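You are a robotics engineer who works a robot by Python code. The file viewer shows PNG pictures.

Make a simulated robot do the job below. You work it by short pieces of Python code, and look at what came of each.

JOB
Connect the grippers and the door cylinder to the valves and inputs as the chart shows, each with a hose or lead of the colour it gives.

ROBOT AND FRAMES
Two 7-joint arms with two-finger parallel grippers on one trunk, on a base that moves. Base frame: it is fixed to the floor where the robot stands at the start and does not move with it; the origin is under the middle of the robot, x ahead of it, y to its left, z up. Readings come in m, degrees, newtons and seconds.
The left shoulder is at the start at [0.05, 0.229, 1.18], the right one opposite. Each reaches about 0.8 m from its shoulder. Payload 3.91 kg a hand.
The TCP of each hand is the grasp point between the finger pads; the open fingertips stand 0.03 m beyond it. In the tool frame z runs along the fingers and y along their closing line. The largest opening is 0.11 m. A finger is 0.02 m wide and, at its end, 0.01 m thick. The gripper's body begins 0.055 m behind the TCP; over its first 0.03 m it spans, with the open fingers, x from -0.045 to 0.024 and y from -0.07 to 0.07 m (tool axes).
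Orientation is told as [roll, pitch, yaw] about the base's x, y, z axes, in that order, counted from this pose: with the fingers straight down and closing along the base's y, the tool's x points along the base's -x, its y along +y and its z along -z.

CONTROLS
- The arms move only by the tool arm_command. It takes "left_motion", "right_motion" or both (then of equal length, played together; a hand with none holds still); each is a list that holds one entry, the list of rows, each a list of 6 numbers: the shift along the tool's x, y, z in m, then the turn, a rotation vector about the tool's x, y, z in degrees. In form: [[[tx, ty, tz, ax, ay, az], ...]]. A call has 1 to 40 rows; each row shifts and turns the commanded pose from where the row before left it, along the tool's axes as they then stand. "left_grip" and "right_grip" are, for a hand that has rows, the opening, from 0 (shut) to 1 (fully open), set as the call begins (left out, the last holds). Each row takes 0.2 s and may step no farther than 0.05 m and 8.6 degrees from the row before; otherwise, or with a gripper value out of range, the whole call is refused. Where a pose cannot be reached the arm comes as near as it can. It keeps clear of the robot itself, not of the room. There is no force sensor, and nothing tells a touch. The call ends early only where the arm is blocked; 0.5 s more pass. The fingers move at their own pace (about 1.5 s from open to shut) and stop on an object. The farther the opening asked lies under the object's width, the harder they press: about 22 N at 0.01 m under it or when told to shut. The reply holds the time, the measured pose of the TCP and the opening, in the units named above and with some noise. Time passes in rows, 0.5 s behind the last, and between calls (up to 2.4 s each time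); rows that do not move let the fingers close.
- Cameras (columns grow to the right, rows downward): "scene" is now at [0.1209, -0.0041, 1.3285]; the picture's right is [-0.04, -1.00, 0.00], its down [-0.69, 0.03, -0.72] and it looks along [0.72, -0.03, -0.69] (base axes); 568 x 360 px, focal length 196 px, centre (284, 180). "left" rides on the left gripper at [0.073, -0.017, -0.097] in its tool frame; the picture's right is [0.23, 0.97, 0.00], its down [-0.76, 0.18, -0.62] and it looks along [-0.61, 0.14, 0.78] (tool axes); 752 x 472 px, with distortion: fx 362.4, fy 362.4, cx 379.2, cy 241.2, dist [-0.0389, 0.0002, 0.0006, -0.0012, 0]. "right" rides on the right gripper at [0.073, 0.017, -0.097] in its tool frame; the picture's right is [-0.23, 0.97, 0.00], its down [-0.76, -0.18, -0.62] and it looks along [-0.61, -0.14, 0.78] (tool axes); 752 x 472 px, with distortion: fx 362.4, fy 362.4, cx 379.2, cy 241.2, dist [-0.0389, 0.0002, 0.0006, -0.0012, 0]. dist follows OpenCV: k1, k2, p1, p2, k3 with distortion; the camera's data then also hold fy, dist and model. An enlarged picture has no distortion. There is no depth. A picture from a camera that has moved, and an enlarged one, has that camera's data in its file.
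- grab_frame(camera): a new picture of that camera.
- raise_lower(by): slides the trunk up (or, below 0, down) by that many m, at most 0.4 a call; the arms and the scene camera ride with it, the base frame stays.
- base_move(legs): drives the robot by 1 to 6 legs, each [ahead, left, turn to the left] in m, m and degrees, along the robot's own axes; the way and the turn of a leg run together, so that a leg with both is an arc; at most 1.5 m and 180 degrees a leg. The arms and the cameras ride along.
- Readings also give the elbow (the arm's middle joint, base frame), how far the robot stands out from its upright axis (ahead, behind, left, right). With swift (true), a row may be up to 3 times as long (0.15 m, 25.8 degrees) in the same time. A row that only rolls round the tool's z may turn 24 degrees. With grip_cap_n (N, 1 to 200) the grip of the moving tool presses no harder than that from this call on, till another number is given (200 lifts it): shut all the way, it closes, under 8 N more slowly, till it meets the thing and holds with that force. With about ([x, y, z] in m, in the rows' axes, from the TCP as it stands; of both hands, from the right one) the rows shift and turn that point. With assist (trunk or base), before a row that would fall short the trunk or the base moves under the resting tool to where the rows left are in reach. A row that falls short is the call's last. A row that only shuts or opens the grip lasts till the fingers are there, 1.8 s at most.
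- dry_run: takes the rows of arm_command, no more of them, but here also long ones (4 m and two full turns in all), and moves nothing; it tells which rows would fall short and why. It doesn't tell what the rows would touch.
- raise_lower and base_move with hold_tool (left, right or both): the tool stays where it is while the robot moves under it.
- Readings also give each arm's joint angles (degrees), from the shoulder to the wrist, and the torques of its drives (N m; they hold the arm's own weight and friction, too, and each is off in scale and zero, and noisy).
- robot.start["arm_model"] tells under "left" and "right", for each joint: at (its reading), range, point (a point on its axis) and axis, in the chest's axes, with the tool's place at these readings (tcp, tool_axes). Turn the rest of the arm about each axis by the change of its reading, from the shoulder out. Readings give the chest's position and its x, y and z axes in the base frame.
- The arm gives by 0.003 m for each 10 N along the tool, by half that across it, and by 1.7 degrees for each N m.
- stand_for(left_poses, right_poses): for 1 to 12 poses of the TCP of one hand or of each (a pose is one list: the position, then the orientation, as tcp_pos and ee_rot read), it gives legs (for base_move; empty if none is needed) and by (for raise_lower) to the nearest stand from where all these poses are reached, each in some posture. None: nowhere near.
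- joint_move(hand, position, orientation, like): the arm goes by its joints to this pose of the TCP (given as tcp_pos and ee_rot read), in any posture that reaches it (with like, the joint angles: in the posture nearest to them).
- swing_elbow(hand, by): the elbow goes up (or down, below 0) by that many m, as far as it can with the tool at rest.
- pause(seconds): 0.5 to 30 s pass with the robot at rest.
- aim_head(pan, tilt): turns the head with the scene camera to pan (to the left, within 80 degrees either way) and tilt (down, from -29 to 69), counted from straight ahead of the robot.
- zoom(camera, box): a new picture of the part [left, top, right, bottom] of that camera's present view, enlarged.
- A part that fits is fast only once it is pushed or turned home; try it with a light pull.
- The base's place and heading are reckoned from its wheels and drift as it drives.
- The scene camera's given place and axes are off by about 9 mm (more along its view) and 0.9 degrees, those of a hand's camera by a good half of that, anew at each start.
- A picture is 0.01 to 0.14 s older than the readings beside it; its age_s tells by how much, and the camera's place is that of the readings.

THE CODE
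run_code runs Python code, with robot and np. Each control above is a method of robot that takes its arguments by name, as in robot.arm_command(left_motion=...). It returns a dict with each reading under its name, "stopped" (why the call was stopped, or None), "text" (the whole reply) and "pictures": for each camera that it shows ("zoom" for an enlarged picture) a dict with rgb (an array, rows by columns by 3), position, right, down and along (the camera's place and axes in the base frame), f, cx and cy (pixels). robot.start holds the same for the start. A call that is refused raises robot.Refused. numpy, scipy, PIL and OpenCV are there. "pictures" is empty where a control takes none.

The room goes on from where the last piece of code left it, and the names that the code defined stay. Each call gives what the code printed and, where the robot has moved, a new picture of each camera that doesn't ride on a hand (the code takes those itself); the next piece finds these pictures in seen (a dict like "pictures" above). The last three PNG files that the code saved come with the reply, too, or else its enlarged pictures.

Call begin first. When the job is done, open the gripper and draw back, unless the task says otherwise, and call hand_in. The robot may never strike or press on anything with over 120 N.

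Request:
begin()

```text
The code runs in /workdir/runs/start0.
clock: 0.0
left_tcp_pos: [0.3304, 0.1197, 1.1243]
left_ee_rot: [0.0, 0.0, 0.0]
left_gripper_width: 0.1099
left_joint angles: [109.1, 39.9, -83.0, 122.1, 112.9, -98.1, 84.7]
left_joint torques: [10.99, -0.42, 4.17, -2.34, -0.12, -0.14, 0.03]
left_elbow: [0.2863, 0.4142, 1.2652]
right_tcp_pos: [0.3201, -0.1473, 1.1829]
right_ee_rot: [0.0, 0.0, 0.0]
right_gripper_width: 0.1101
right_joint angles: [104.8, 41.3, -66.1, 119.5, -61.9, 112.4, -93.7]
right_joint torques: [10.02, -0.99, 4.32, -2.55, 0.09, -0.09, -0.04]
right_elbow: [0.2848, -0.4198, 1.2483]
trunk travel left (down, up): [-0.4, 0.103]
robot x, y, heading: [-0.0022, -0.0024, 0.3]
stands out: [0.377, 0.295, 0.474, 0.488]
chest position: [-0.0002, -0.0, 1.1797]
chest axes: [[1.0, 0.0, 0.0], [0.0, 1.0, 0.0], [0.0, 0.0, 1.0]]
head pan, tilt: [-2.6, 43.6]
at 0 s; pictures: scene
```

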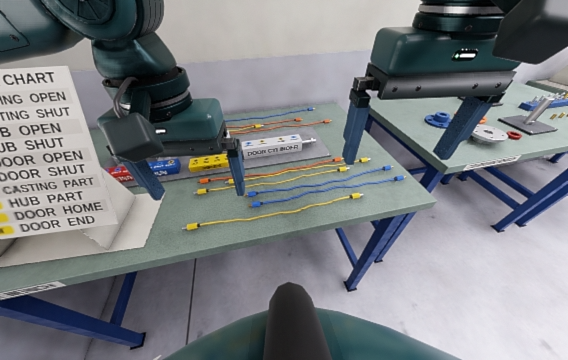

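```python
from PIL import Image
import cv2, json
print(robot.start.keys())
print(robot.start['arm_model'])
def save(p,name):
    Image.fromarray(p['rgb']).save(name)
for c in ['left','right']:
    r=robot.grab_frame(camera=c)
    print(r['text'])
    p=r['pictures'][c]
    print({k:v for k,v in p.items() if k!='rgb'})
    save(p,c+'.png')
r=robot.zoom(camera='scene',box=[0,50,220,270]); save(r['pictures']['zoom'],'z.png')
print(r['pictures']['zoom']['rgb'].shape)
```

```text
dict_keys(['stopped', 'text', 'clock', 'left_tcp_pos', 'left_ee_rot', 'left_gripper_width', 'left_joint angles', 'left_joint torques', 'left_elbow', 'right_tcp_pos', 'right_ee_rot', 'right_gripper_width', 'right_joint angles', 'right_joint torques', 'right_elbow', 'trunk travel left (down, up)', 'robot x, y, heading', 'stands out', 'chest position', 'chest axes', 'head pan, tilt', 'pictures', 'arm_model'])
{'left': {'at': [109.07, 39.87, -82.97, 122.06, 112.88, -98.12, 84.73], 'range': [[-66.0, 170.0], [-23.0, 147.0], [-147.0, 147.0], [2.0, 144.0], [-164.0, 164.0], [-115.0, 115.0], [-172.0, 172.0]], 'point': [[0.05, 0.1646, 0.0], [0.05, 0.229, 0.0], [0.1175, 0.2886, 0.0233], [0.2861, 0.4125, 0.0842], [0.3131, 0.3207, 0.1054], [0.3316, 0.1195, 0.1342], [0.3315, 0.1196, 0.0792]], 'axis': [[0.0, -1.0, 0.0], [-0.3267, 0.0, 0.9451], [-0.7253, -0.6411, -0.2508], [0.3984, -0.0939, -0.9124], [-0.0908, 0.9858, -0.1411], [-0.9958, -0.0916, 0.0008], [0.0008, -0.0001, 1.0]], 'slides': [False, False, False, False, False, False, False], 'tcp': [0.3314, 0.1196, -0.0558], 'tool_axes': [[-1.0, 0.0001, 0.0008], [0.0001, 1.0, 0.0001], [-0.0008, 0.0001, -1.0]]}, 'right': {'at': [104.84, 41.26, -66.12, 119.5, -61.85, 112.37, -93.67], 'range': [[-66.0, 170.0], [-23.0, 147.0], [-147.0, 147.0], [2.0, 144.0], [-164.0, 164.0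], [-115.0, 115.0], [-172.0, 172.0]], 'point': [[0.05, -0.1646, 0.0], [0.05, -0.229, 0.0], [0.1176, -0.2903, 0.0179], [0.2848, -0.4197, 0.0706], [0.3079, -0.3358, 0.1158], [0.32, -0.1475, 0.1934], [0.32, -0.1475, 0.1384]], 'axis': [[0.0, -1.0, 0.0], [0.2562, 0.0, -0.9666], [0.7266, -0.6595, 0.1926], [-0.4923, -0.3043, 0.8155], [0.0592, 0.923, 0.3802], [-0.9979, 0.064, -0.0001], [0.0001, -0.0005, -1.0]], 'slides': [False, False, False, False, False, False, False], 'tcp': [0.32, -0.1476, 0.0034], 'tool_axes': [[-1.0, 0.0, -0.0001], [0.0, 1.0, -0.0005], [0.0001, -0.0005, -1.0]]}}
taken
{'position': array([0.2585, 0.1014, 1.2211]), 'right': array([-2.284e-01,  9.736e-01,  9.000e-04]), 'down': array([0.762 , 0.1782, 0.6226]), 'along': array([ 0.606 ,  0.1428, -0.7825]), 'f': 362.4, 'cx': 379.2, 'cy': 241.2, 'fy': 362.4, 'dist': array([-0.0389,  0.0002,  0.0006, -0.0012,  0.    ]), 'model': 'radial', 'age_s': 0.026}
taken
{'position': array([ 0.2477, -0.1295,  1.2797]), 'right': array([2.254e-01, 9.742e-01, 1.000e-04]), 'down': array([ 0.763 , -0.1765,  0.6219]), 'along': array([ 0.606 , -0.1402, -0.783 ]), 'f': 362.4, 'cx': 379.2, 'cy': 241.2, 'fy': 362.4, 'dist': array([-0.0389,  0.0002,  0.0006, -0.0012,  0.    ]), 'model': 'radial', 'age_s': 0.049}
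(360, 568, 3)
at 0 s; pictures: left.png, right.png, z.png
```

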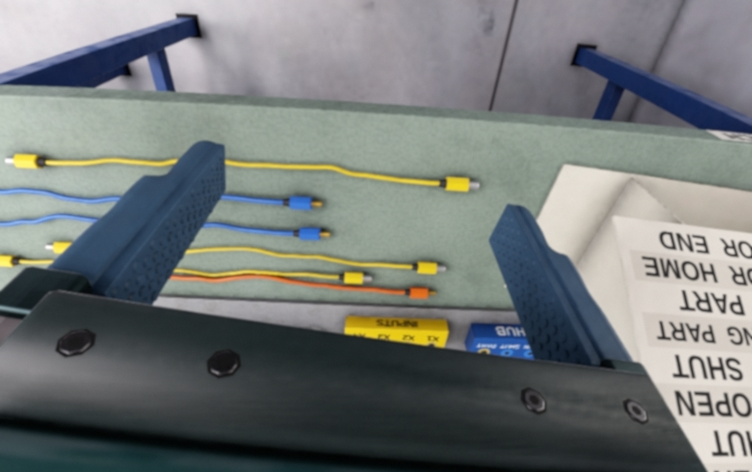

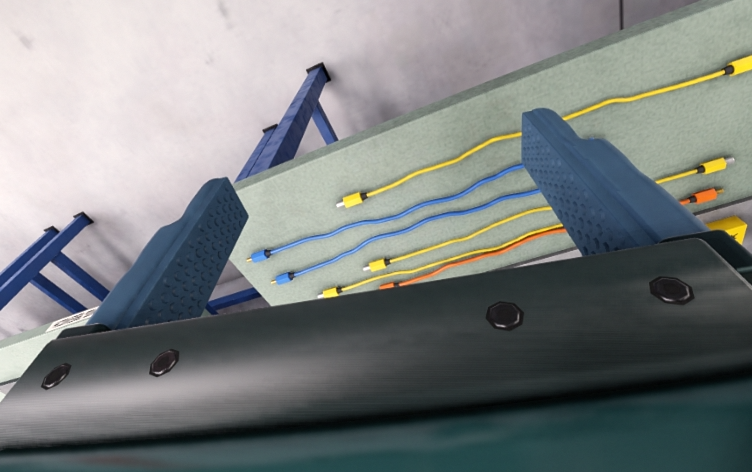

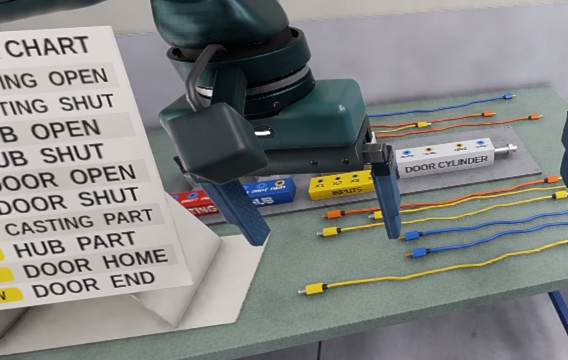

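```python
r=robot.aim_head(pan=40,tilt=35); print(r['text'])
r=robot.grab_frame(camera='scene'); save(r['pictures']['scene'],'s.png')
r=robot.zoom(camera='scene',box=[100,40,420,243]); save(r['pictures']['zoom'],'z.png')
print({k:v for k,v in r['pictures']['zoom'].items() if k!='rgb'})
```

```text
clock: 1.5
left_tcp_pos: [0.3304, 0.1197, 1.1243]
left_ee_rot: [0.0, 0.0, 0.0]
left_gripper_width: 0.1099
left_joint angles: [109.1, 39.9, -83.0, 122.1, 112.9, -98.1, 84.7]
left_joint torques: [11.4, -0.6, 4.03, -2.48, -0.16, -0.15, -0.02]
left_elbow: [0.2863, 0.4142, 1.2652]
right_tcp_pos: [0.3201, -0.1473, 1.1829]
right_ee_rot: [0.0, 0.0, 0.0]
right_gripper_width: 0.1101
right_joint angles: [104.8, 41.3, -66.1, 119.5, -61.9, 112.4, -93.7]
right_joint torques: [9.8, -1.2, 4.38, -2.56, 0.09, -0.09, -0.02]
right_elbow: [0.2848, -0.4198, 1.2483]
trunk travel left (down, up): [-0.4, 0.103]
robot x, y, heading: [-0.0022, -0.0024, 0.3]
stands out: [0.377, 0.295, 0.474, 0.488]
chest position: [-0.0002, -0.0, 1.1797]
chest axes: [[1.0, 0.0, 0.0], [0.0, 1.0, 0.0], [0.0, 0.0, 1.0]]
head pan, tilt: [40.0, 34.9]
{'position': array([0.1048, 0.0634, 1.343 ]), 'right': array([ 0.6431, -0.7657,  0.    ]), 'down': array([-0.4383, -0.3681, -0.82  ]), 'along': array([ 0.6279,  0.5274, -0.5723]), 'f': 347.7, 'cx': 326.6, 'cy': 248.3, 'age_s': 0.036}
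at 2 s; pictures: scene, s.png, z.png
```

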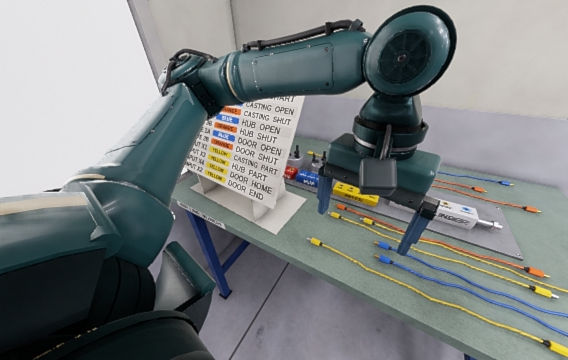

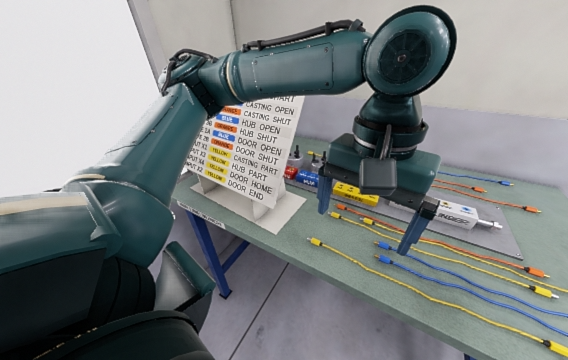

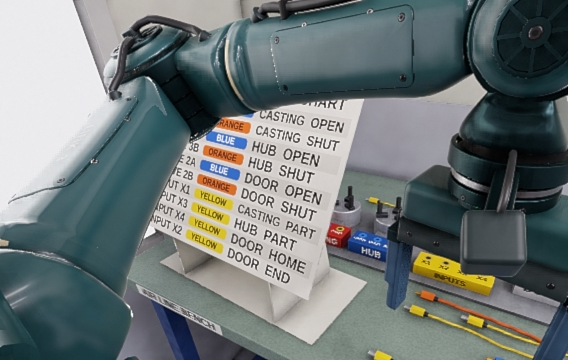

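```python
from scipy.spatial.transform import Rotation as Rot
R0=np.diag([-1.,1,-1])
def rpy2R(rpy): return Rot.from_euler('xyz',rpy,degrees=True).as_matrix()@R0
def R2rpy(R): return Rot.from_matrix(R@R0.T).as_euler('xyz',degrees=True)
def ray(p,u,v):
    if p.get('dist') is not None:
        K=np.array([[p['f'],0,p['cx']],[0,p.get('fy',p['f']),p['cy']],[0,0,1]])
        x,y=cv2.undistortPoints(np.array([[[u,v]]],float),K,np.array(p['dist']))[0,0]
    else: x,y=(u-p['cx'])/p['f'],(v-p['cy'])/p['f']
    d=p['right']*x+p['down']*y+p['along']
    return np.array(p['position']),d/np.linalg.norm(d)
def onz(p,u,v,z):
    o,d=ray(p,u,v); return o+d*(z-o[2])/d[2]
def tri(obs):
    A=np.zeros((3,3));b=np.zeros(3)
    rs=[ray(*o) for o in obs]
    for o,d in rs:
        M=np.eye(3)-np.outer(d,d);A+=M;b+=M@o
    X=np.linalg.solve(A,b)
    return X,[round(float(np.linalg.norm(np.cross(X-o,d))),4) for o,d in rs]
def proj(p,X):
    d=np.array(X)-p['position']; c=np.array([d@p['right'],d@p['down'],d@p['along']])
    x,y=c[0]/c[2],c[1]/c[2]
    if p.get('dist') is not None:
        k1,k2,p1,p2,k3=p['dist']; r2=x*x+y*y; f=1+k1*r2+k2*r2*r2+k3*r2**3
        x,y=x*f+2*p1*x*y+p2*(r2+2*x*x), y*f+p1*(r2+2*y*y)+2*p2*x*y
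    return np.array([p['cx']+p['f']*x,p['cy']+p.get('fy',p['f'])*y])
def grab(c): return robot.grab_frame(camera=c)['pictures'][c]
pl=grab('left');pr=grab('right');ps=robot.start['pictures']['scene']
print(tri([(pl,26,160),(pr,351,200)]))
print(tri([(pl,457,184),(pr,741,65),(ps,192,227)]))
print(tri([(pl,428,268),(pr,714,166),(ps,201,191)]))
for uv in [(436,203),(0,292),(341,101)]: print(onz(ps,*uv,0.80))
r=robot.swing_elbow(hand='left',by=-0.25); print(r['text'])
r=robot.zoom(camera='scene',box=[130,60,350,230]); save(r['pictures']['zoom'],'z.png')
```

```text
(array([ 0.49084295, -0.22079496,  0.88065605]), [0.0076, 0.0076])
(array([0.41382095, 0.22052648, 0.89138691]), [0.0071, 0.0071, 0.0001])
(array([0.52929594, 0.22438848, 0.89924038]), [0.0043, 0.0077, 0.0034])
[ 0.53483717 -0.55208209  0.8       ]
[0.30961677 0.6819495  0.8       ]
[ 1.43069502 -0.44921092  0.8       ]
clock: 2.7
left_tcp_pos: [0.3304, 0.1197, 1.1245]
left_ee_rot: [0.0, 0.0, 0.0]
left_gripper_width: 0.1099
left_joint angles: [90.3, 34.9, -61.5, 121.7, 106.3, -113.9, 90.5]
left_joint torques: [12.06, 0.25, 3.8, -1.36, -0.15, -0.06, -0.02]
left_elbow: [0.313, 0.3919, 1.1878]
left hand out of reach, approached as far as the arm can: row 1
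right_tcp_pos: [0.3199, -0.1472, 1.1832]
right_ee_rot: [0.0, 0.0, 0.0]
right_gripper_width: 0.1101
right_joint angles: [105.2, 41.1, -65.9, 119.0, -61.5, 112.7, -93.7]
right_joint torques: [9.37, -0.82, 4.13, -2.27, 0.05, -0.15, -0.01]
right_elbow: [0.2852, -0.419, 1.2482]
trunk travel left (down, up): [-0.4, 0.103]
robot x, y, heading: [-0.0022, -0.0024, 0.3]
stands out: [0.385, 0.295, 0.461, 0.487]
chest position: [0.0, -0.0007, 1.1756]
chest axes: [[1.0, 0.0, 0.0002], [0.0, 1.0, 0.0], [-0.0002, 0.0, 1.0]]
head pan, tilt: [40.0, 34.9]
at 3 s; pictures: scene, z.png
```

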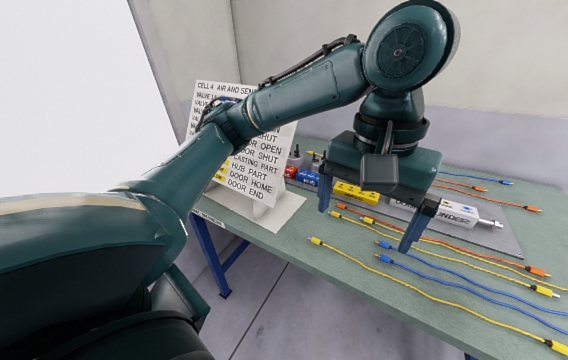

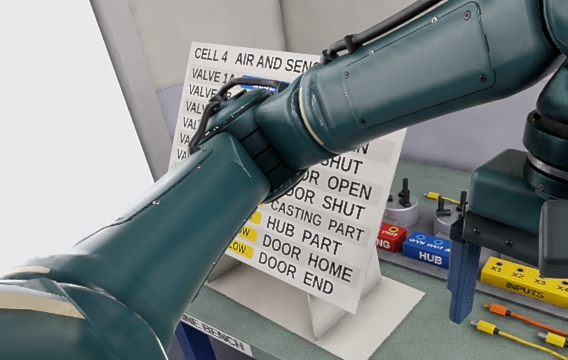

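```python
p2=seen['scene']
print(tri([(ps,112,225),(p2,273,209)]))
print(tri([(ps,144,247),(p2,276,233),(pl,566,165)]))
print(tri([(ps,160,200),(p2,306,198)]))
for uv in [(436,203),(0,292),(341,101),(331,157),(313,127)]: print(onz(ps,*uv,0.88))
ST={'r':r}
def upd(r): ST['r']=r; return r
def pose(h):
    r=ST['r']; return np.array(r[h+'_tcp_pos']),rpy2R(r[h+'_ee_rot'])
def mkrows(p0,Ra,p1,Rb,step=0.04,astep=7.5,n=None):
    rv=Rot.from_matrix(Ra.T@Rb).as_rotvec()
    if n is None: n=max(1,int(np.ceil(np.linalg.norm(p1-p0)/step)),int(np.ceil(np.degrees(np.linalg.norm(rv))/astep)))
    rows=[];Rc=Ra.copy();dR=Rot.from_rotvec(rv/n).as_matrix()
    for i in range(n):
        rows.append(list(Rc.T@((p1-p0)/n))+list(np.degrees(rv/n)));Rc=Rc@dR
    return [[float(x) for x in r] for r in rows]
def brief(r,h):
    s=f"t={r['clock']} {h} {r[h+'_tcp_pos']} {r[h+'_ee_rot']} w={r[h+'_gripper_width']} q={r[h+'_joint angles']} stop={r['stopped']}"
    ex=[l for l in r['text'].split('\n') if ':' not in l[:30] or 'reach' in l or 'block' in l]
    print(s,ex if ex else '')
def goto(h,p,R=None,grip=None,step=0.04,astep=7.5,quiet=False,**kw):
    p0,Ra=pose(h)
    if R is None: R=Ra
    R=np.array(R,float)
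    if R.shape==(3,): R=rpy2R(R)
    rows=mkrows(p0,Ra,np.array(p,float),R,step,astep)
    while rows:
        a={h+'_motion':[rows[:40]]}; rows=rows[40:]
        if grip is not None: a[h+'_grip']=grip
        r=upd(robot.arm_command(**a,**kw))
        if r['stopped']: break
    if not quiet or r['stopped']: brief(r,h)
    return r
def dry(h,p,R):
    p0,Ra=pose(h);R=np.array(R,float)
    if R.shape==(3,): R=rpy2R(R)
    return robot.dry_run(**{h+'_motion':[mkrows(p0,Ra,np.array(p,float),R)]})['text']
print(dry('left',[0.30,0.2,1.15],[0,-20,45]))
```

```text
(array([0.32552834, 0.28151571, 1.04377897]), [0.0032, 0.0032])
(array([0.37591996, 0.32664633, 0.88347967]), [0.0074, 0.0055, 0.0021])
(array([0.40898896, 0.25026261, 1.02361768]), [0.0138, 0.0138])
[ 0.47217875 -0.46913305  0.88      ]
[0.28105037 0.57810094 0.88      ]
[ 1.23242898 -0.38183368  0.88      ]
[ 0.70850386 -0.20846365  0.88      ]
[ 0.93956321 -0.17534487  0.88      ]
Traceback (most recent call last):
  File "code4", line 39, in <module>
    print(dry('left',[0.30,0.2,1.15],[0,-20,45]))
          ~~~^^^^^^^^^^^^^^^^^^^^^^^^^^^^^^^^^^^
  File "code4", line 36, in dry
    p0,Ra=pose(h);R=np.array(R,float)
          ~~~~^^^
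  File "code4", line 10, in pose
    r=ST['r']; return np.array(r[h+'_tcp_pos']),rpy2R(r[h+'_ee_rot'])
                               ~^^^^^^^^^^^^^^
KeyError: 'left_tcp_pos'
at 3 s; pictures: none, as the robot has not moved
```

```python
r=upd(robot.pause(seconds=0.5))
print(tri([(ps,112,225),(p2,273,209),(pl,613,216)]))
print(tri([(ps,67,66),(p2,305,96)]))
print(onz(p2,178,201,0.88),onz(p2,190,187,0.88),onz(p2,306,198,0.88),onz(ps,164,193,0.88))
print(dry('left',[0.30,0.12,1.25],[0,-20,45]))
```

```text
(array([0.36944953, 0.32805813, 0.98583204]), [0.0106, 0.004, 0.0071])
(array([0.48302866, 0.32153471, 1.24529649]), [0.0001, 0.0001])
[0.26692384 0.69152143 0.88      ] [0.33672488 0.73696923 0.88      ] [0.57306544 0.3529277  0.88      ] [0.5490618  0.34895263 0.88      ]
every row is in reach
at 3 s; pictures: scene
```

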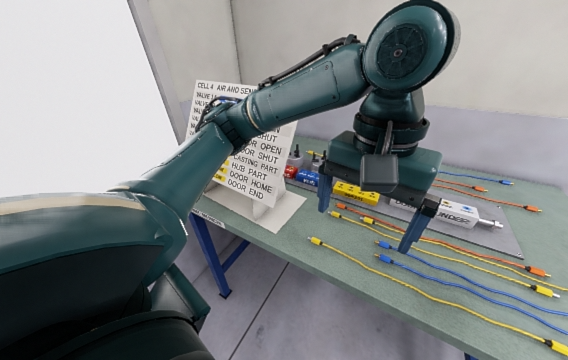

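```python
goto('left',[0.28,0.12,1.25],[0,-20,50])
print(ST['r']['left_elbow'])
p=grab('left');Image.fromarray(p['rgb'][::-1,::-1]).save('l.png')
r=robot.zoom(camera='scene',box=[130,60,350,230]); save(r['pictures']['zoom'],'z.png')
```

```text
t=5.3 left [0.2804, 0.1174, 1.251] [0.2, -19.8, 50.1] w=0.1099 q=[142.2, 29.8, -89.7, 117.2, 128.9, -107.0, 136.5] stop=None ["left joints allow a turn about the tool's z of: [310.0, -50.0]"]
[0.2207, 0.3662, 1.4012]
at 5 s; pictures: scene, l.png, z.png
```

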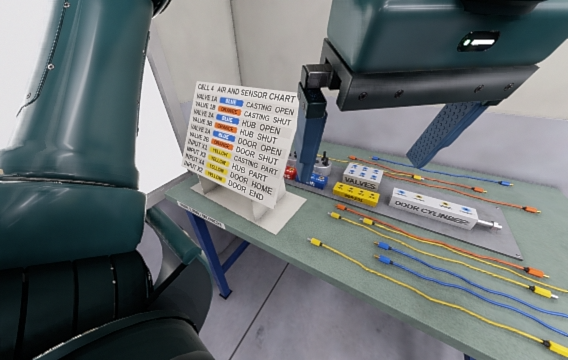

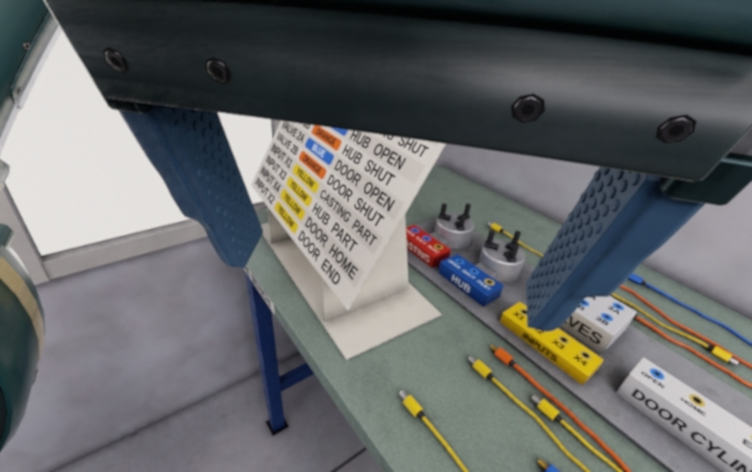

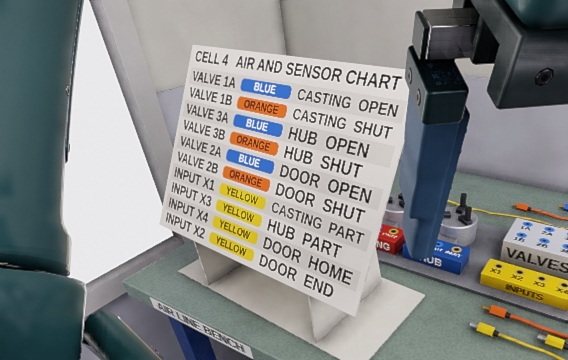

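```python
def zoom(c,box,name='z.png',flip=False,scale=1):
    p=robot.zoom(camera=c,box=box)['pictures']['zoom']
    im=p['rgb'][::-1,::-1] if flip else p['rgb']
    if scale!=1: im=cv2.resize(np.ascontiguousarray(im),None,fx=scale,fy=scale,interpolation=cv2.INTER_CUBIC)
    Image.fromarray(im).save(name); return p
zoom('scene',[180,78,305,150],'z1.png',scale=2)
zoom('scene',[175,135,300,210],'z2.png',scale=2)
zoom('scene',[280,130,560,290],'z3.png',scale=2)
```

```text
at 5 s; pictures: z1.png, z2.png, z3.png
```

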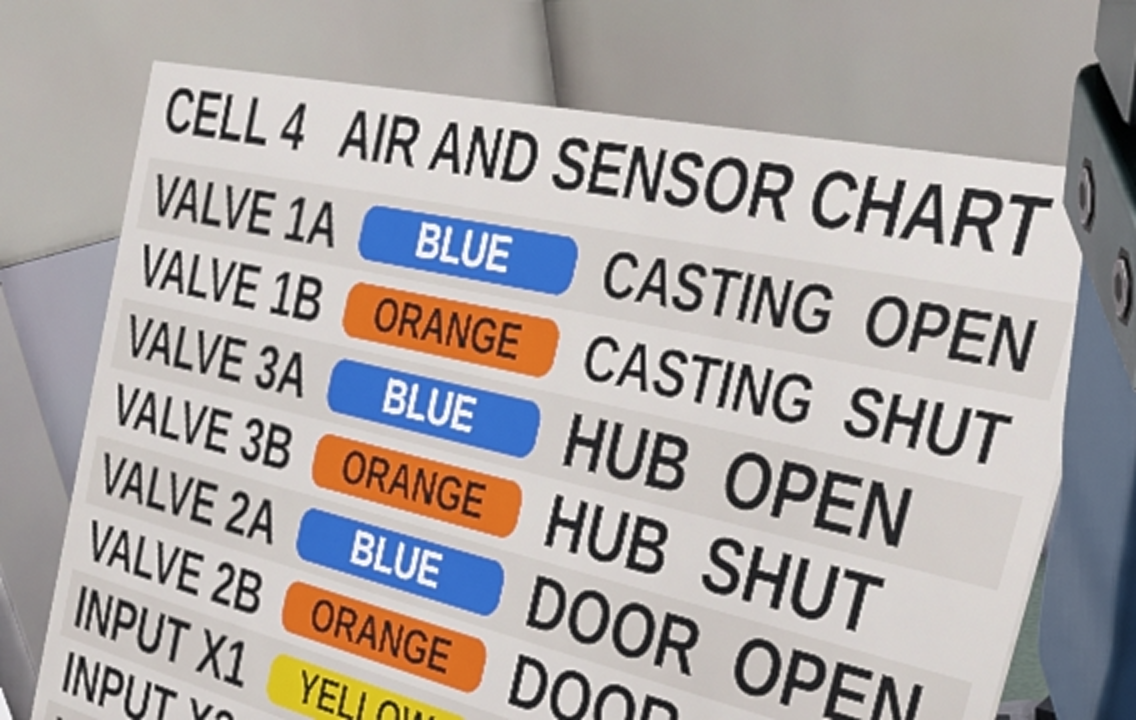

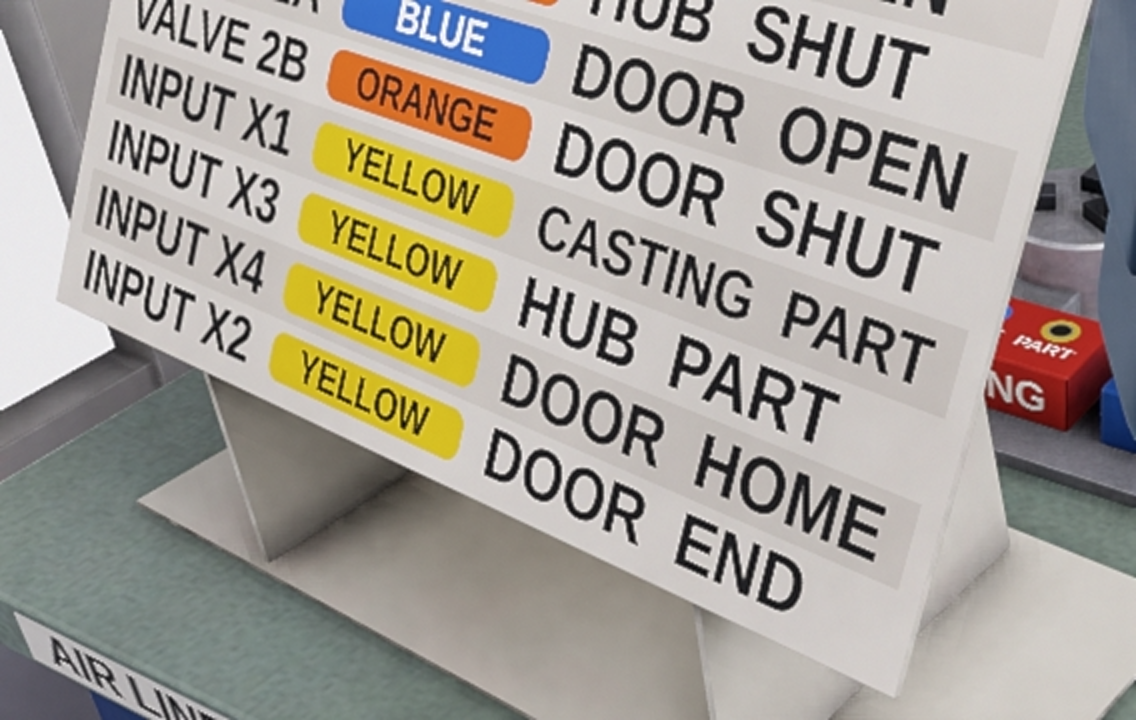

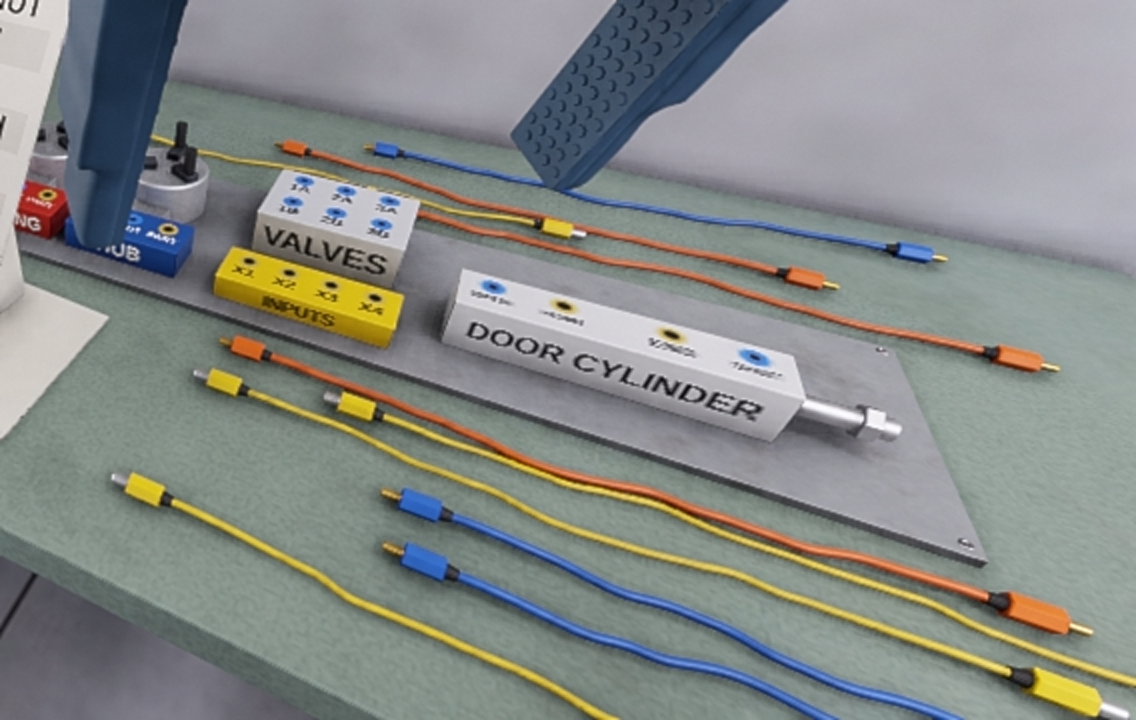

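```python
import time
print(dry('left',[0.45,0.12,1.2],[0,0,10]))
goto('left',[0.33,0.10,1.22],[0,0,10])
goto('left',[0.50,0.10,1.18],[0,0,10])
print(ST['r']['left_elbow'])
P={}
def snap(c,key,name=None,flip=True,scale=1.5):
    p=grab(c);P[key]=p
    im=p['rgb'][::-1,::-1] if (flip and c!='scene') else p['rgb']
    if scale!=1: im=cv2.resize(np.ascontiguousarray(im),None,fx=scale,fy=scale,interpolation=cv2.INTER_CUBIC)
    Image.fromarray(im).save(name or key+'.png'); return p
snap('left','a1',flip=False,scale=1)
robot.aim_head(pan=10,tilt=40)
```

```text
every row is in reach
t=6.9 left [0.3304, 0.1023, 1.2184] [0.0, -0.2, 9.7] w=0.1099 q=[126.9, 34.2, -87.2, 109.9, 127.0, -100.7, 89.6] stop=None ["left joints allow a turn about the tool's z of: [270.0, -110.0]"]
t=8.4 left [0.4986, 0.099, 1.1811] [0.2, 0.1, 10.2] w=0.1099 q=[115.3, 22.3, -93.7, 76.2, 111.5, -101.5, 65.5] stop=None ["left joints allow a turn about the tool's z of: [240.0, -110.0]"]
[0.3163, 0.3267, 1.3046]
at 10 s; pictures: scene, a1.png
```

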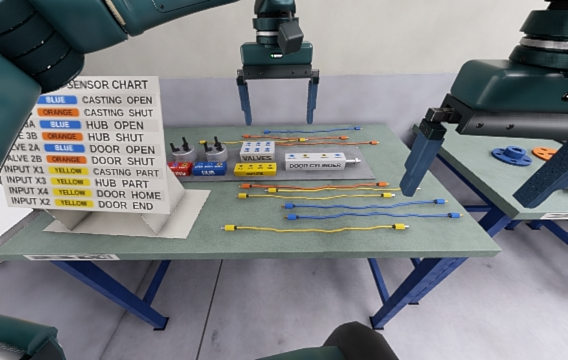

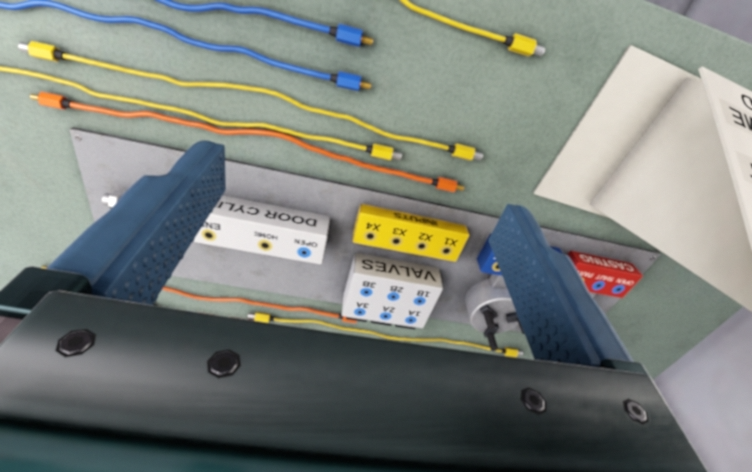

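```python
P['z1']=zoom('left',[290,190,480,330],'z1.png',flip=True,scale=1.5)
P['z2']=zoom('left',[340,110,500,210],'z2.png',flip=True,scale=1.5)
P['z3']=zoom('scene',[150,105,420,240],'z3.png',scale=2)
```

```text
at 10 s; pictures: z1.png, z2.png, z3.png
```

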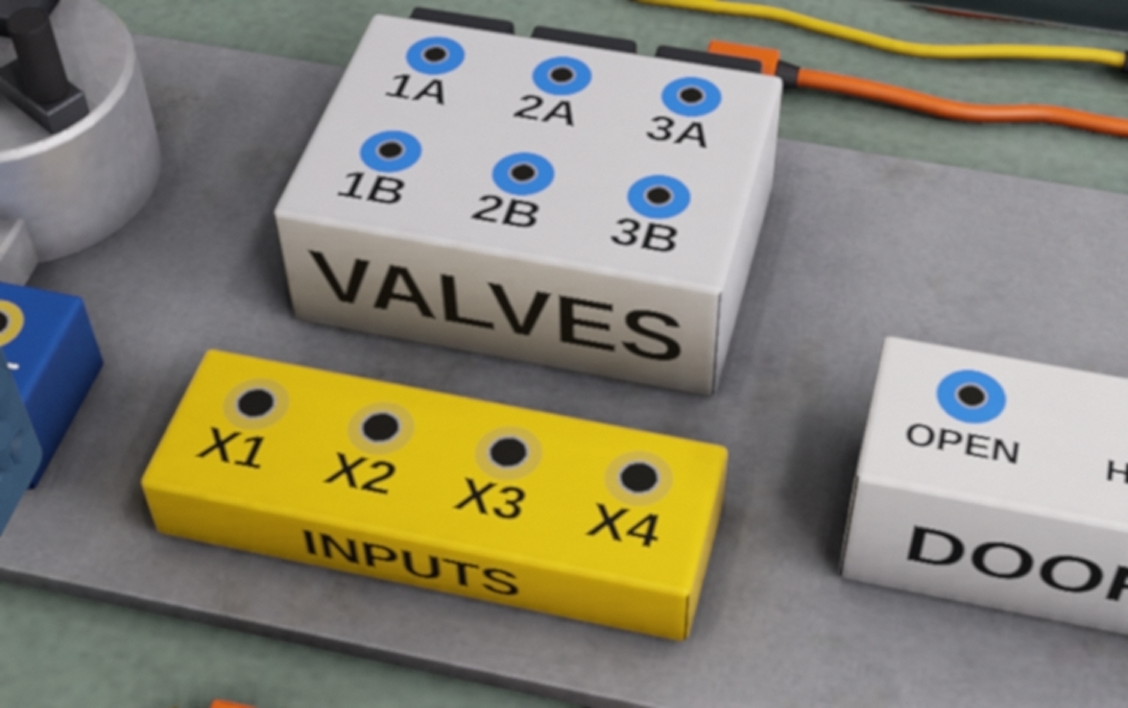

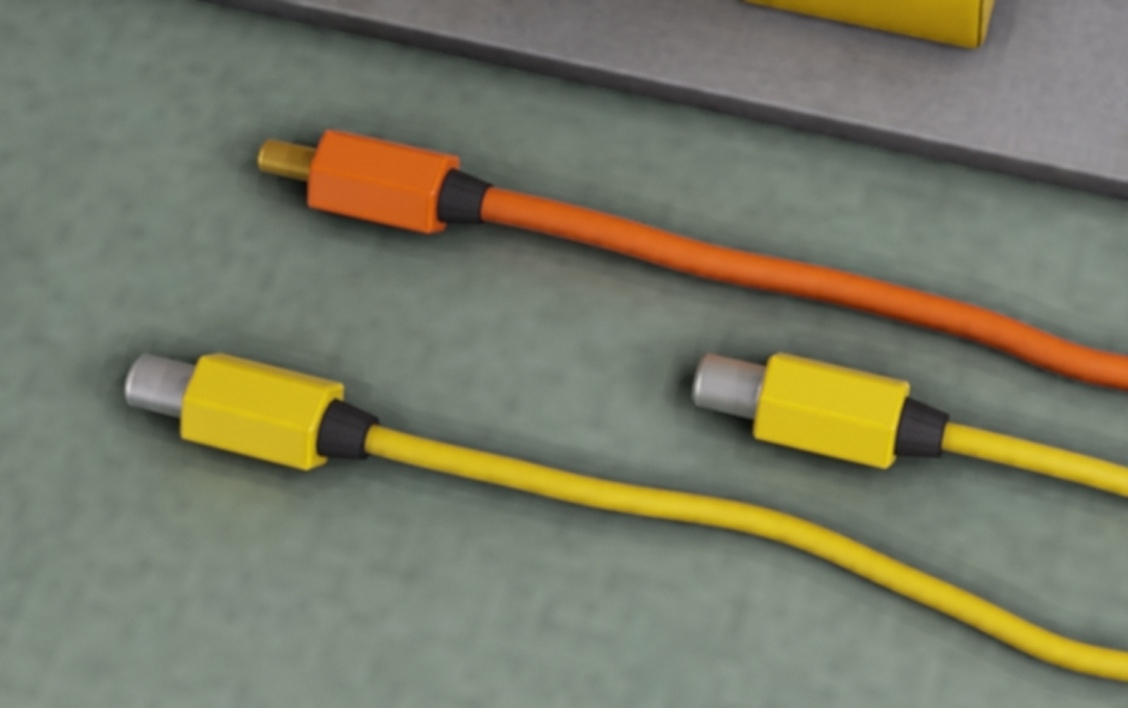

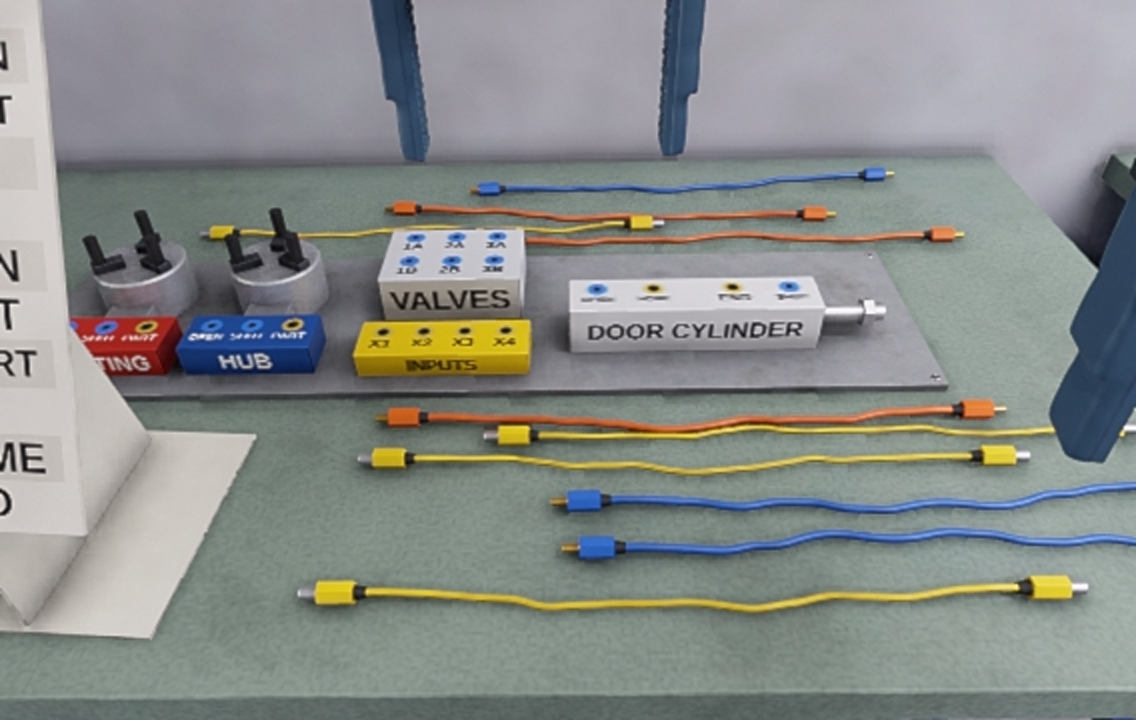

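```python
def zpx(u,v,s,flip,shape):  # displayed px -> raw px
    u=(u+0.5)/s-0.5; v=(v+0.5)/s-0.5
    return (shape[1]-1-u,shape[0]-1-v) if flip else (u,v)
z3=P['z3']
ends={'Yf':[(335,593),(1050,587)],'B1':[(597,547),None],'B2':[(585,501),None],'Y2':[(389,458),(999,455)],'Y3':[(513,435),None],'O1':[(404,417),(978,409)],
 'O2':[None,(943,234)],'Y4':[(222,233),(640,222)],'O3':[(404,208),(815,213)],'B3':[(489,189),(875,174)]}
th=np.radians(10.3);W=np.array([np.cos(th),np.sin(th),0]);U=np.array([-np.sin(th),np.cos(th),0])
for k,v in ends.items():
    print(k,[None if e is None else (lambda X:(round(X@W,3),round(X@U,3)))(onz(z3,*zpx(*e,2,False,None),0.887)) for e in v])
goto('left',[0.56,0.0,1.13],[0,-5,-10])
snap('left','a2',flip=True,scale=1.5)
```

```text
Yf [(np.float64(0.454), np.float64(0.143)), (np.float64(0.457), np.float64(-0.327))]
B1 [(np.float64(0.492), np.float64(-0.03)), None]
B2 [(np.float64(0.535), np.float64(-0.022)), None]
Y2 [(np.float64(0.58), np.float64(0.128)), (np.float64(0.581), np.float64(-0.345))]
Y3 [(np.float64(0.606), np.float64(0.033)), None]
O1 [(np.float64(0.627), np.float64(0.123)), (np.float64(0.635), np.float64(-0.349))]
O2 [None, (np.float64(0.927), np.float64(-0.424))]
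Y4 [(np.float64(0.933), np.float64(0.367)), (np.float64(0.956), np.float64(-0.094))]
O3 [(np.float64(0.99), np.float64(0.176)), (np.float64(0.976), np.float64(-0.296))]
B3 [(np.float64(1.038), np.float64(0.081)), (np.float64(1.077), np.float64(-0.394))]
t=11.0 left [0.564, -0.0014, 1.1321] [-0.1, -4.8, -10.0] w=0.1099 q=[107.8, 1.9, -94.4, 52.4, 103.3, -94.3, 40.6] stop=None ["left joints allow a turn about the tool's z of: [210.0, -130.0]"]
at 11 s; pictures: scene, a2.png
```

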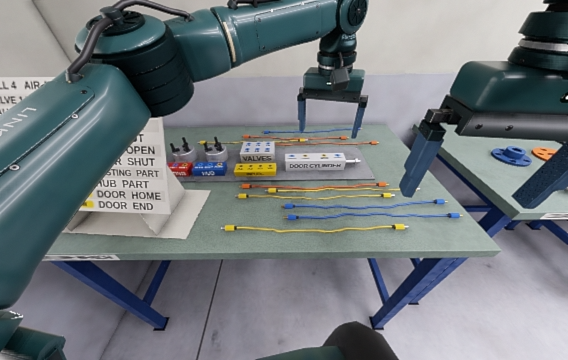

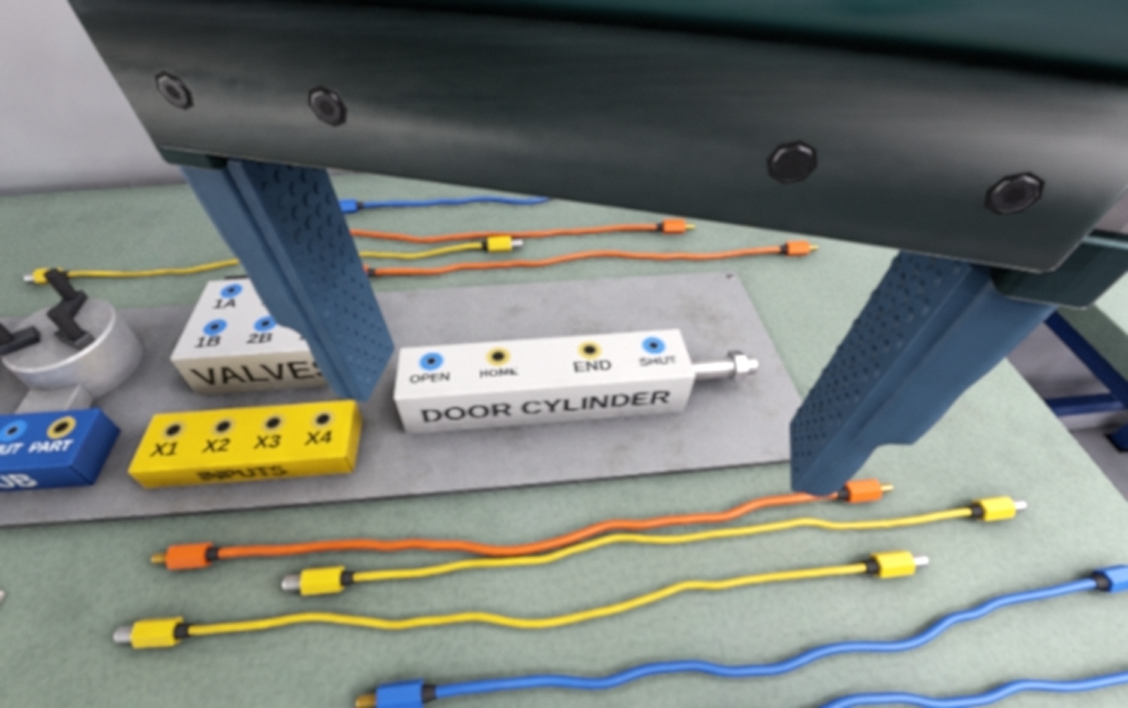

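```python
zoom('left',[50,70,190,160],'z1.png',flip=True,scale=1.2)
goto('left',[0.35,0.05,1.2],[0,0,0])
r=robot.aim_head(pan=0,tilt=69)
print(dry('right',[0.30,-0.3,1.15],[0,60,0]))
goto('right',[0.32,-0.3,1.15],[0,45,-30])
snap('right','b1',flip=True,scale=1.2)
print(ST['r']['stands out'])
```

```text
t=12.6 left [0.35, 0.0521, 1.1972] [0.0, -0.7, -0.3] w=0.1099 q=[121.9, 25.5, -86.6, 105.1, 121.9, -98.1, 82.6] stop=None ["left joints allow a turn about the tool's z of: [260.0, -120.0]"]
right hand would fall short: row 8 (row 8: joint 3, 6 at its end (1 is at the shoulder); short by 0.018 m and 7.0 degrees; another posture of the arm reaches the last pose; with assist the robot looks for a place from which the rows are in reach)
t=15.9 right [0.3185, -0.3016, 1.1501] [0.1, 45.3, -29.6] w=0.1101 q=[115.9, 67.7, -104.2, 100.0, -34.8, 115.5, -104.8] stop=None ["right joints allow a turn about the tool's z of: [290.0, -60.0]"]
[0.495, 0.295, 0.399, 0.573]
at 16 s; pictures: scene, z1.png, b1.png
```

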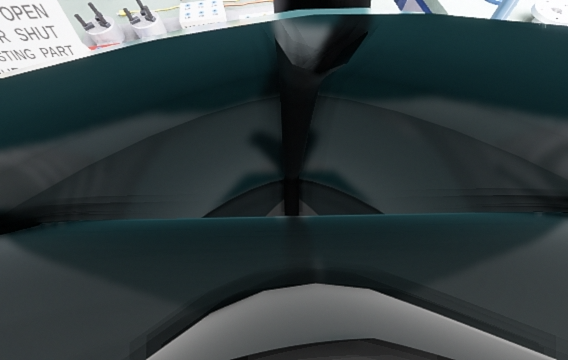

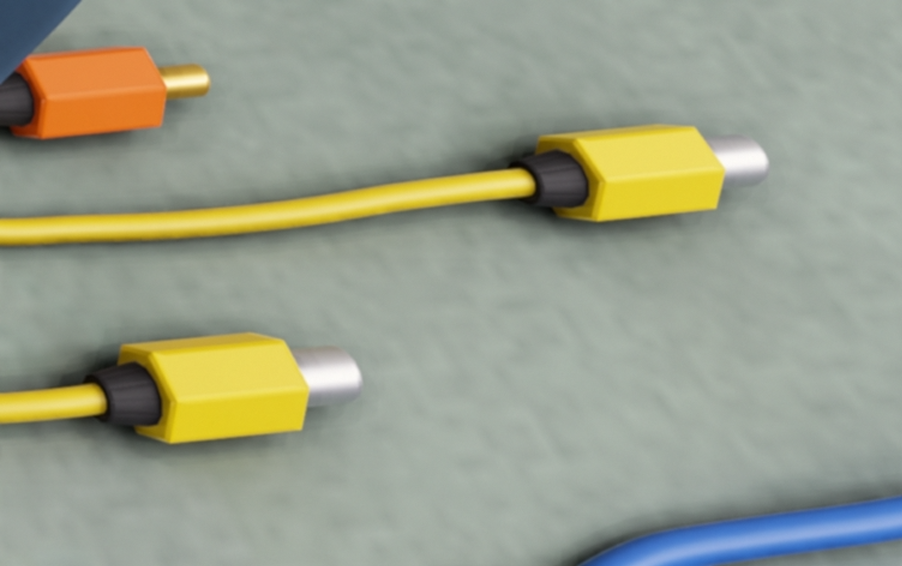

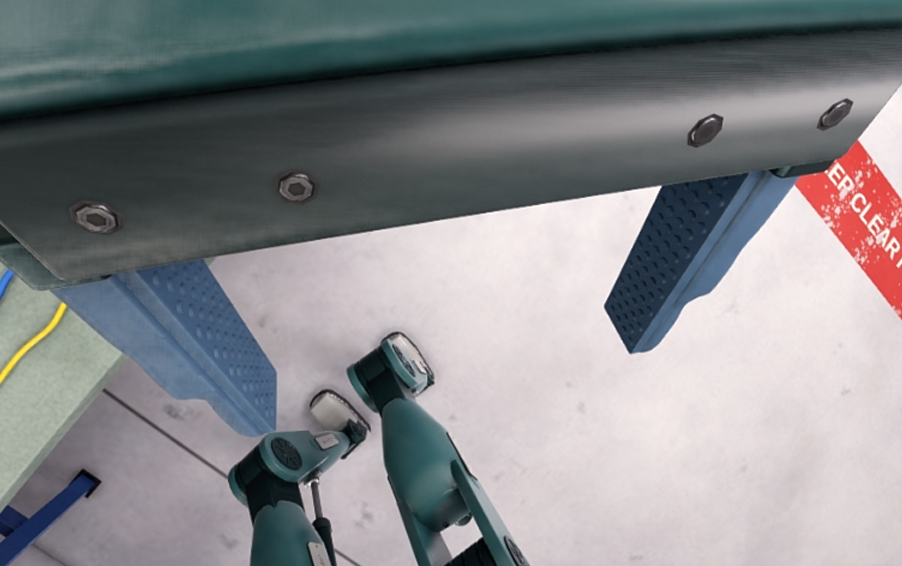

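```python
robot.aim_head(pan=10,tilt=42)
AM=robot.start['arm_model']
def fk(h,q,full=False):
    m=AM[h];R=np.eye(3);t=np.zeros(3);pts=[];axs=[]
    for i in range(7):
        a=np.array(m['axis'][i]);a=a/np.linalg.norm(a);p=np.array(m['point'][i])
        pts.append(R@p+t);axs.append(R@a)
        Ri=Rot.from_rotvec(a*np.radians(q[i]-m['at'][i])).as_matrix()
        t=R@(p-Ri@p)+t;R=R@Ri
    P_=R@np.array(m['tcp'])+t;RR=R@np.array(m['tool_axes']).T
    return (P_,RR,pts,axs) if full else (P_,RR)
r=upd(robot.pause(seconds=0.5))
for h in ['left','right']:
    p,R=fk(h,r[h+'_joint angles']);C=np.array(r['chest axes']).T
    print(C@p+r['chest position'],R2rpy(C@R),r[h+'_tcp_pos'],r[h+'_ee_rot'])
print(dry('right',[0.25,-0.28,1.15],[0,70,-85]))
goto('right',[0.25,-0.28,1.15],[0,70,-85])
snap('right','b2',flip=True,scale=1.2)
goto('right',[0.27,-0.25,1.25],[0,110,-85])
snap('right','b3',flip=True,scale=1.2)
```

```text
[0.35053115 0.05348837 1.19761793] [ 0.04336833 -0.47800159 -0.28503937] [0.3503, 0.0524, 1.1975] [0.1, -0.6, -0.3]
[ 0.31986646 -0.30105663  1.15043017] [ -0.06505851  45.07634256 -29.73999654] [0.3186, -0.3011, 1.1504] [0.0, 45.1, -29.7]
every row is in reach
t=19.9 right [0.2506, -0.2763, 1.15] [-0.2, 70.1, -85.4] w=0.1101 q=[119.8, 108.3, -106.3, 125.6, -23.4, 82.6, -70.9] stop=None ["right joints allow a turn about the tool's z of: [260.0, -120.0]"]
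t=21.5 right [0.2709, -0.251, 1.2489] [179.6, 70.0, 94.6] w=0.1101 q=[123.0, 103.5, -116.9, 126.4, 15.4, 68.8, -88.4] stop=None ["right joints allow a turn about the tool's z of: [270.0, -100.0]"]
at 22 s; pictures: scene, b2.png, b3.png
```

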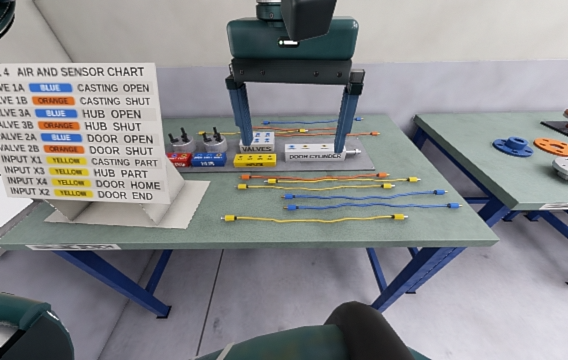

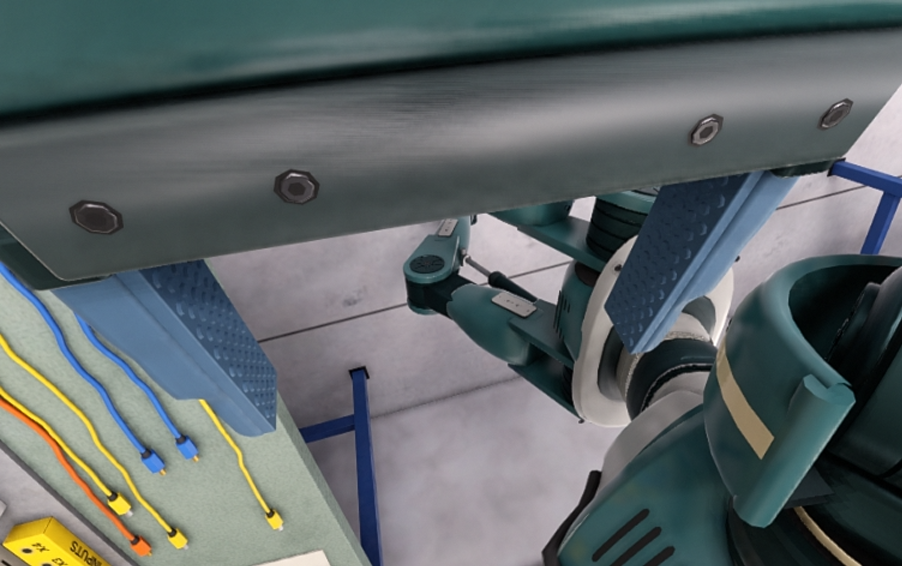

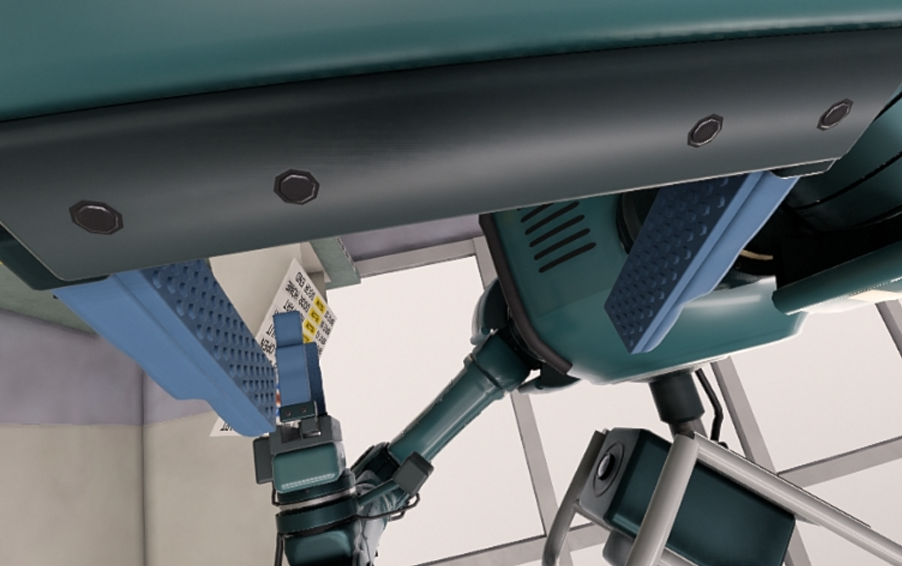

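```python
pz=zoom('right',[340,0,600,230],'z1.png',flip=False,scale=1)
im=cv2.resize(pz['rgb'],None,fx=1.6,fy=1.6,interpolation=cv2.INTER_CUBIC)
pL,RL=pose('left')
def dr(im,p,X,c=(255,0,0),s=1.6,r=2):
    u,v=proj(p,X); cv2.circle(im,(int(round((u+.5)*s-.5)),int(round((v+.5)*s-.5))),r,c,-1)
for x in np.arange(-0.06,0.121,0.02):
    for z in np.arange(-0.16,0.041,0.02):
        dr(im,pz,pL+RL@np.array([x,-0.02,z]),(255,255,0) if abs(x)<1e-6 or abs(z)<1e-6 else (255,0,0))
Image.fromarray(im).save('z1.png')
```

```text
at 22 s; pictures: z1.png
```

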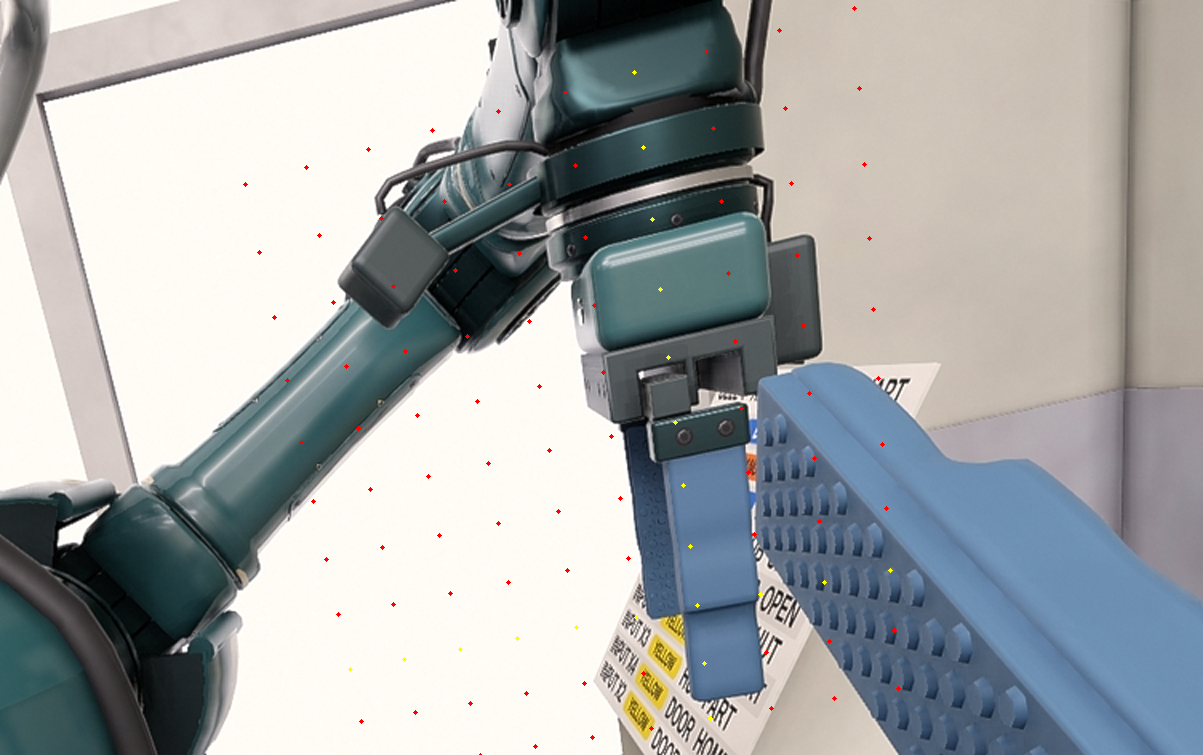

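```python
print(dry('right',[0.2,-0.48,1.0],[0,90,-85]))
goto('right',[0.2,-0.48,1.05],[0,92,-80])
p=snap('right','b4',flip=False,scale=1.6)
im=np.array(Image.open('b4.png'))
for x in np.arange(-0.1,0.41,0.05):
    for z in np.arange(0.4,1.21,0.1):
        dr(im,p,[x,-0.05,z],(255,255,0) if abs(x)<1e-6 or abs(z-0.9)<1e-6 else (255,0,0),r=3)
Image.fromarray(im[::-1,::-1]).rotate(180).save('b4.png')
```

```text
every row is in reach
t=23.8 right [0.2133, -0.4372, 1.0912] [-178.8, 84.2, 100.1] w=0.1101 q=[107.5, 109.6, -120.6, 91.6, -6.5, 115.2, -102.5] stop=None ['right hand out of reach, approached as far as the arm can: row 7 (row 7: joint 6 at its end (1 is at the shoulder); short by 0.024 m and 1.0 degrees)', "right joints allow a turn about the tool's z of: [300.0, -70.0]"]
at 24 s; pictures: scene, b4.png
```

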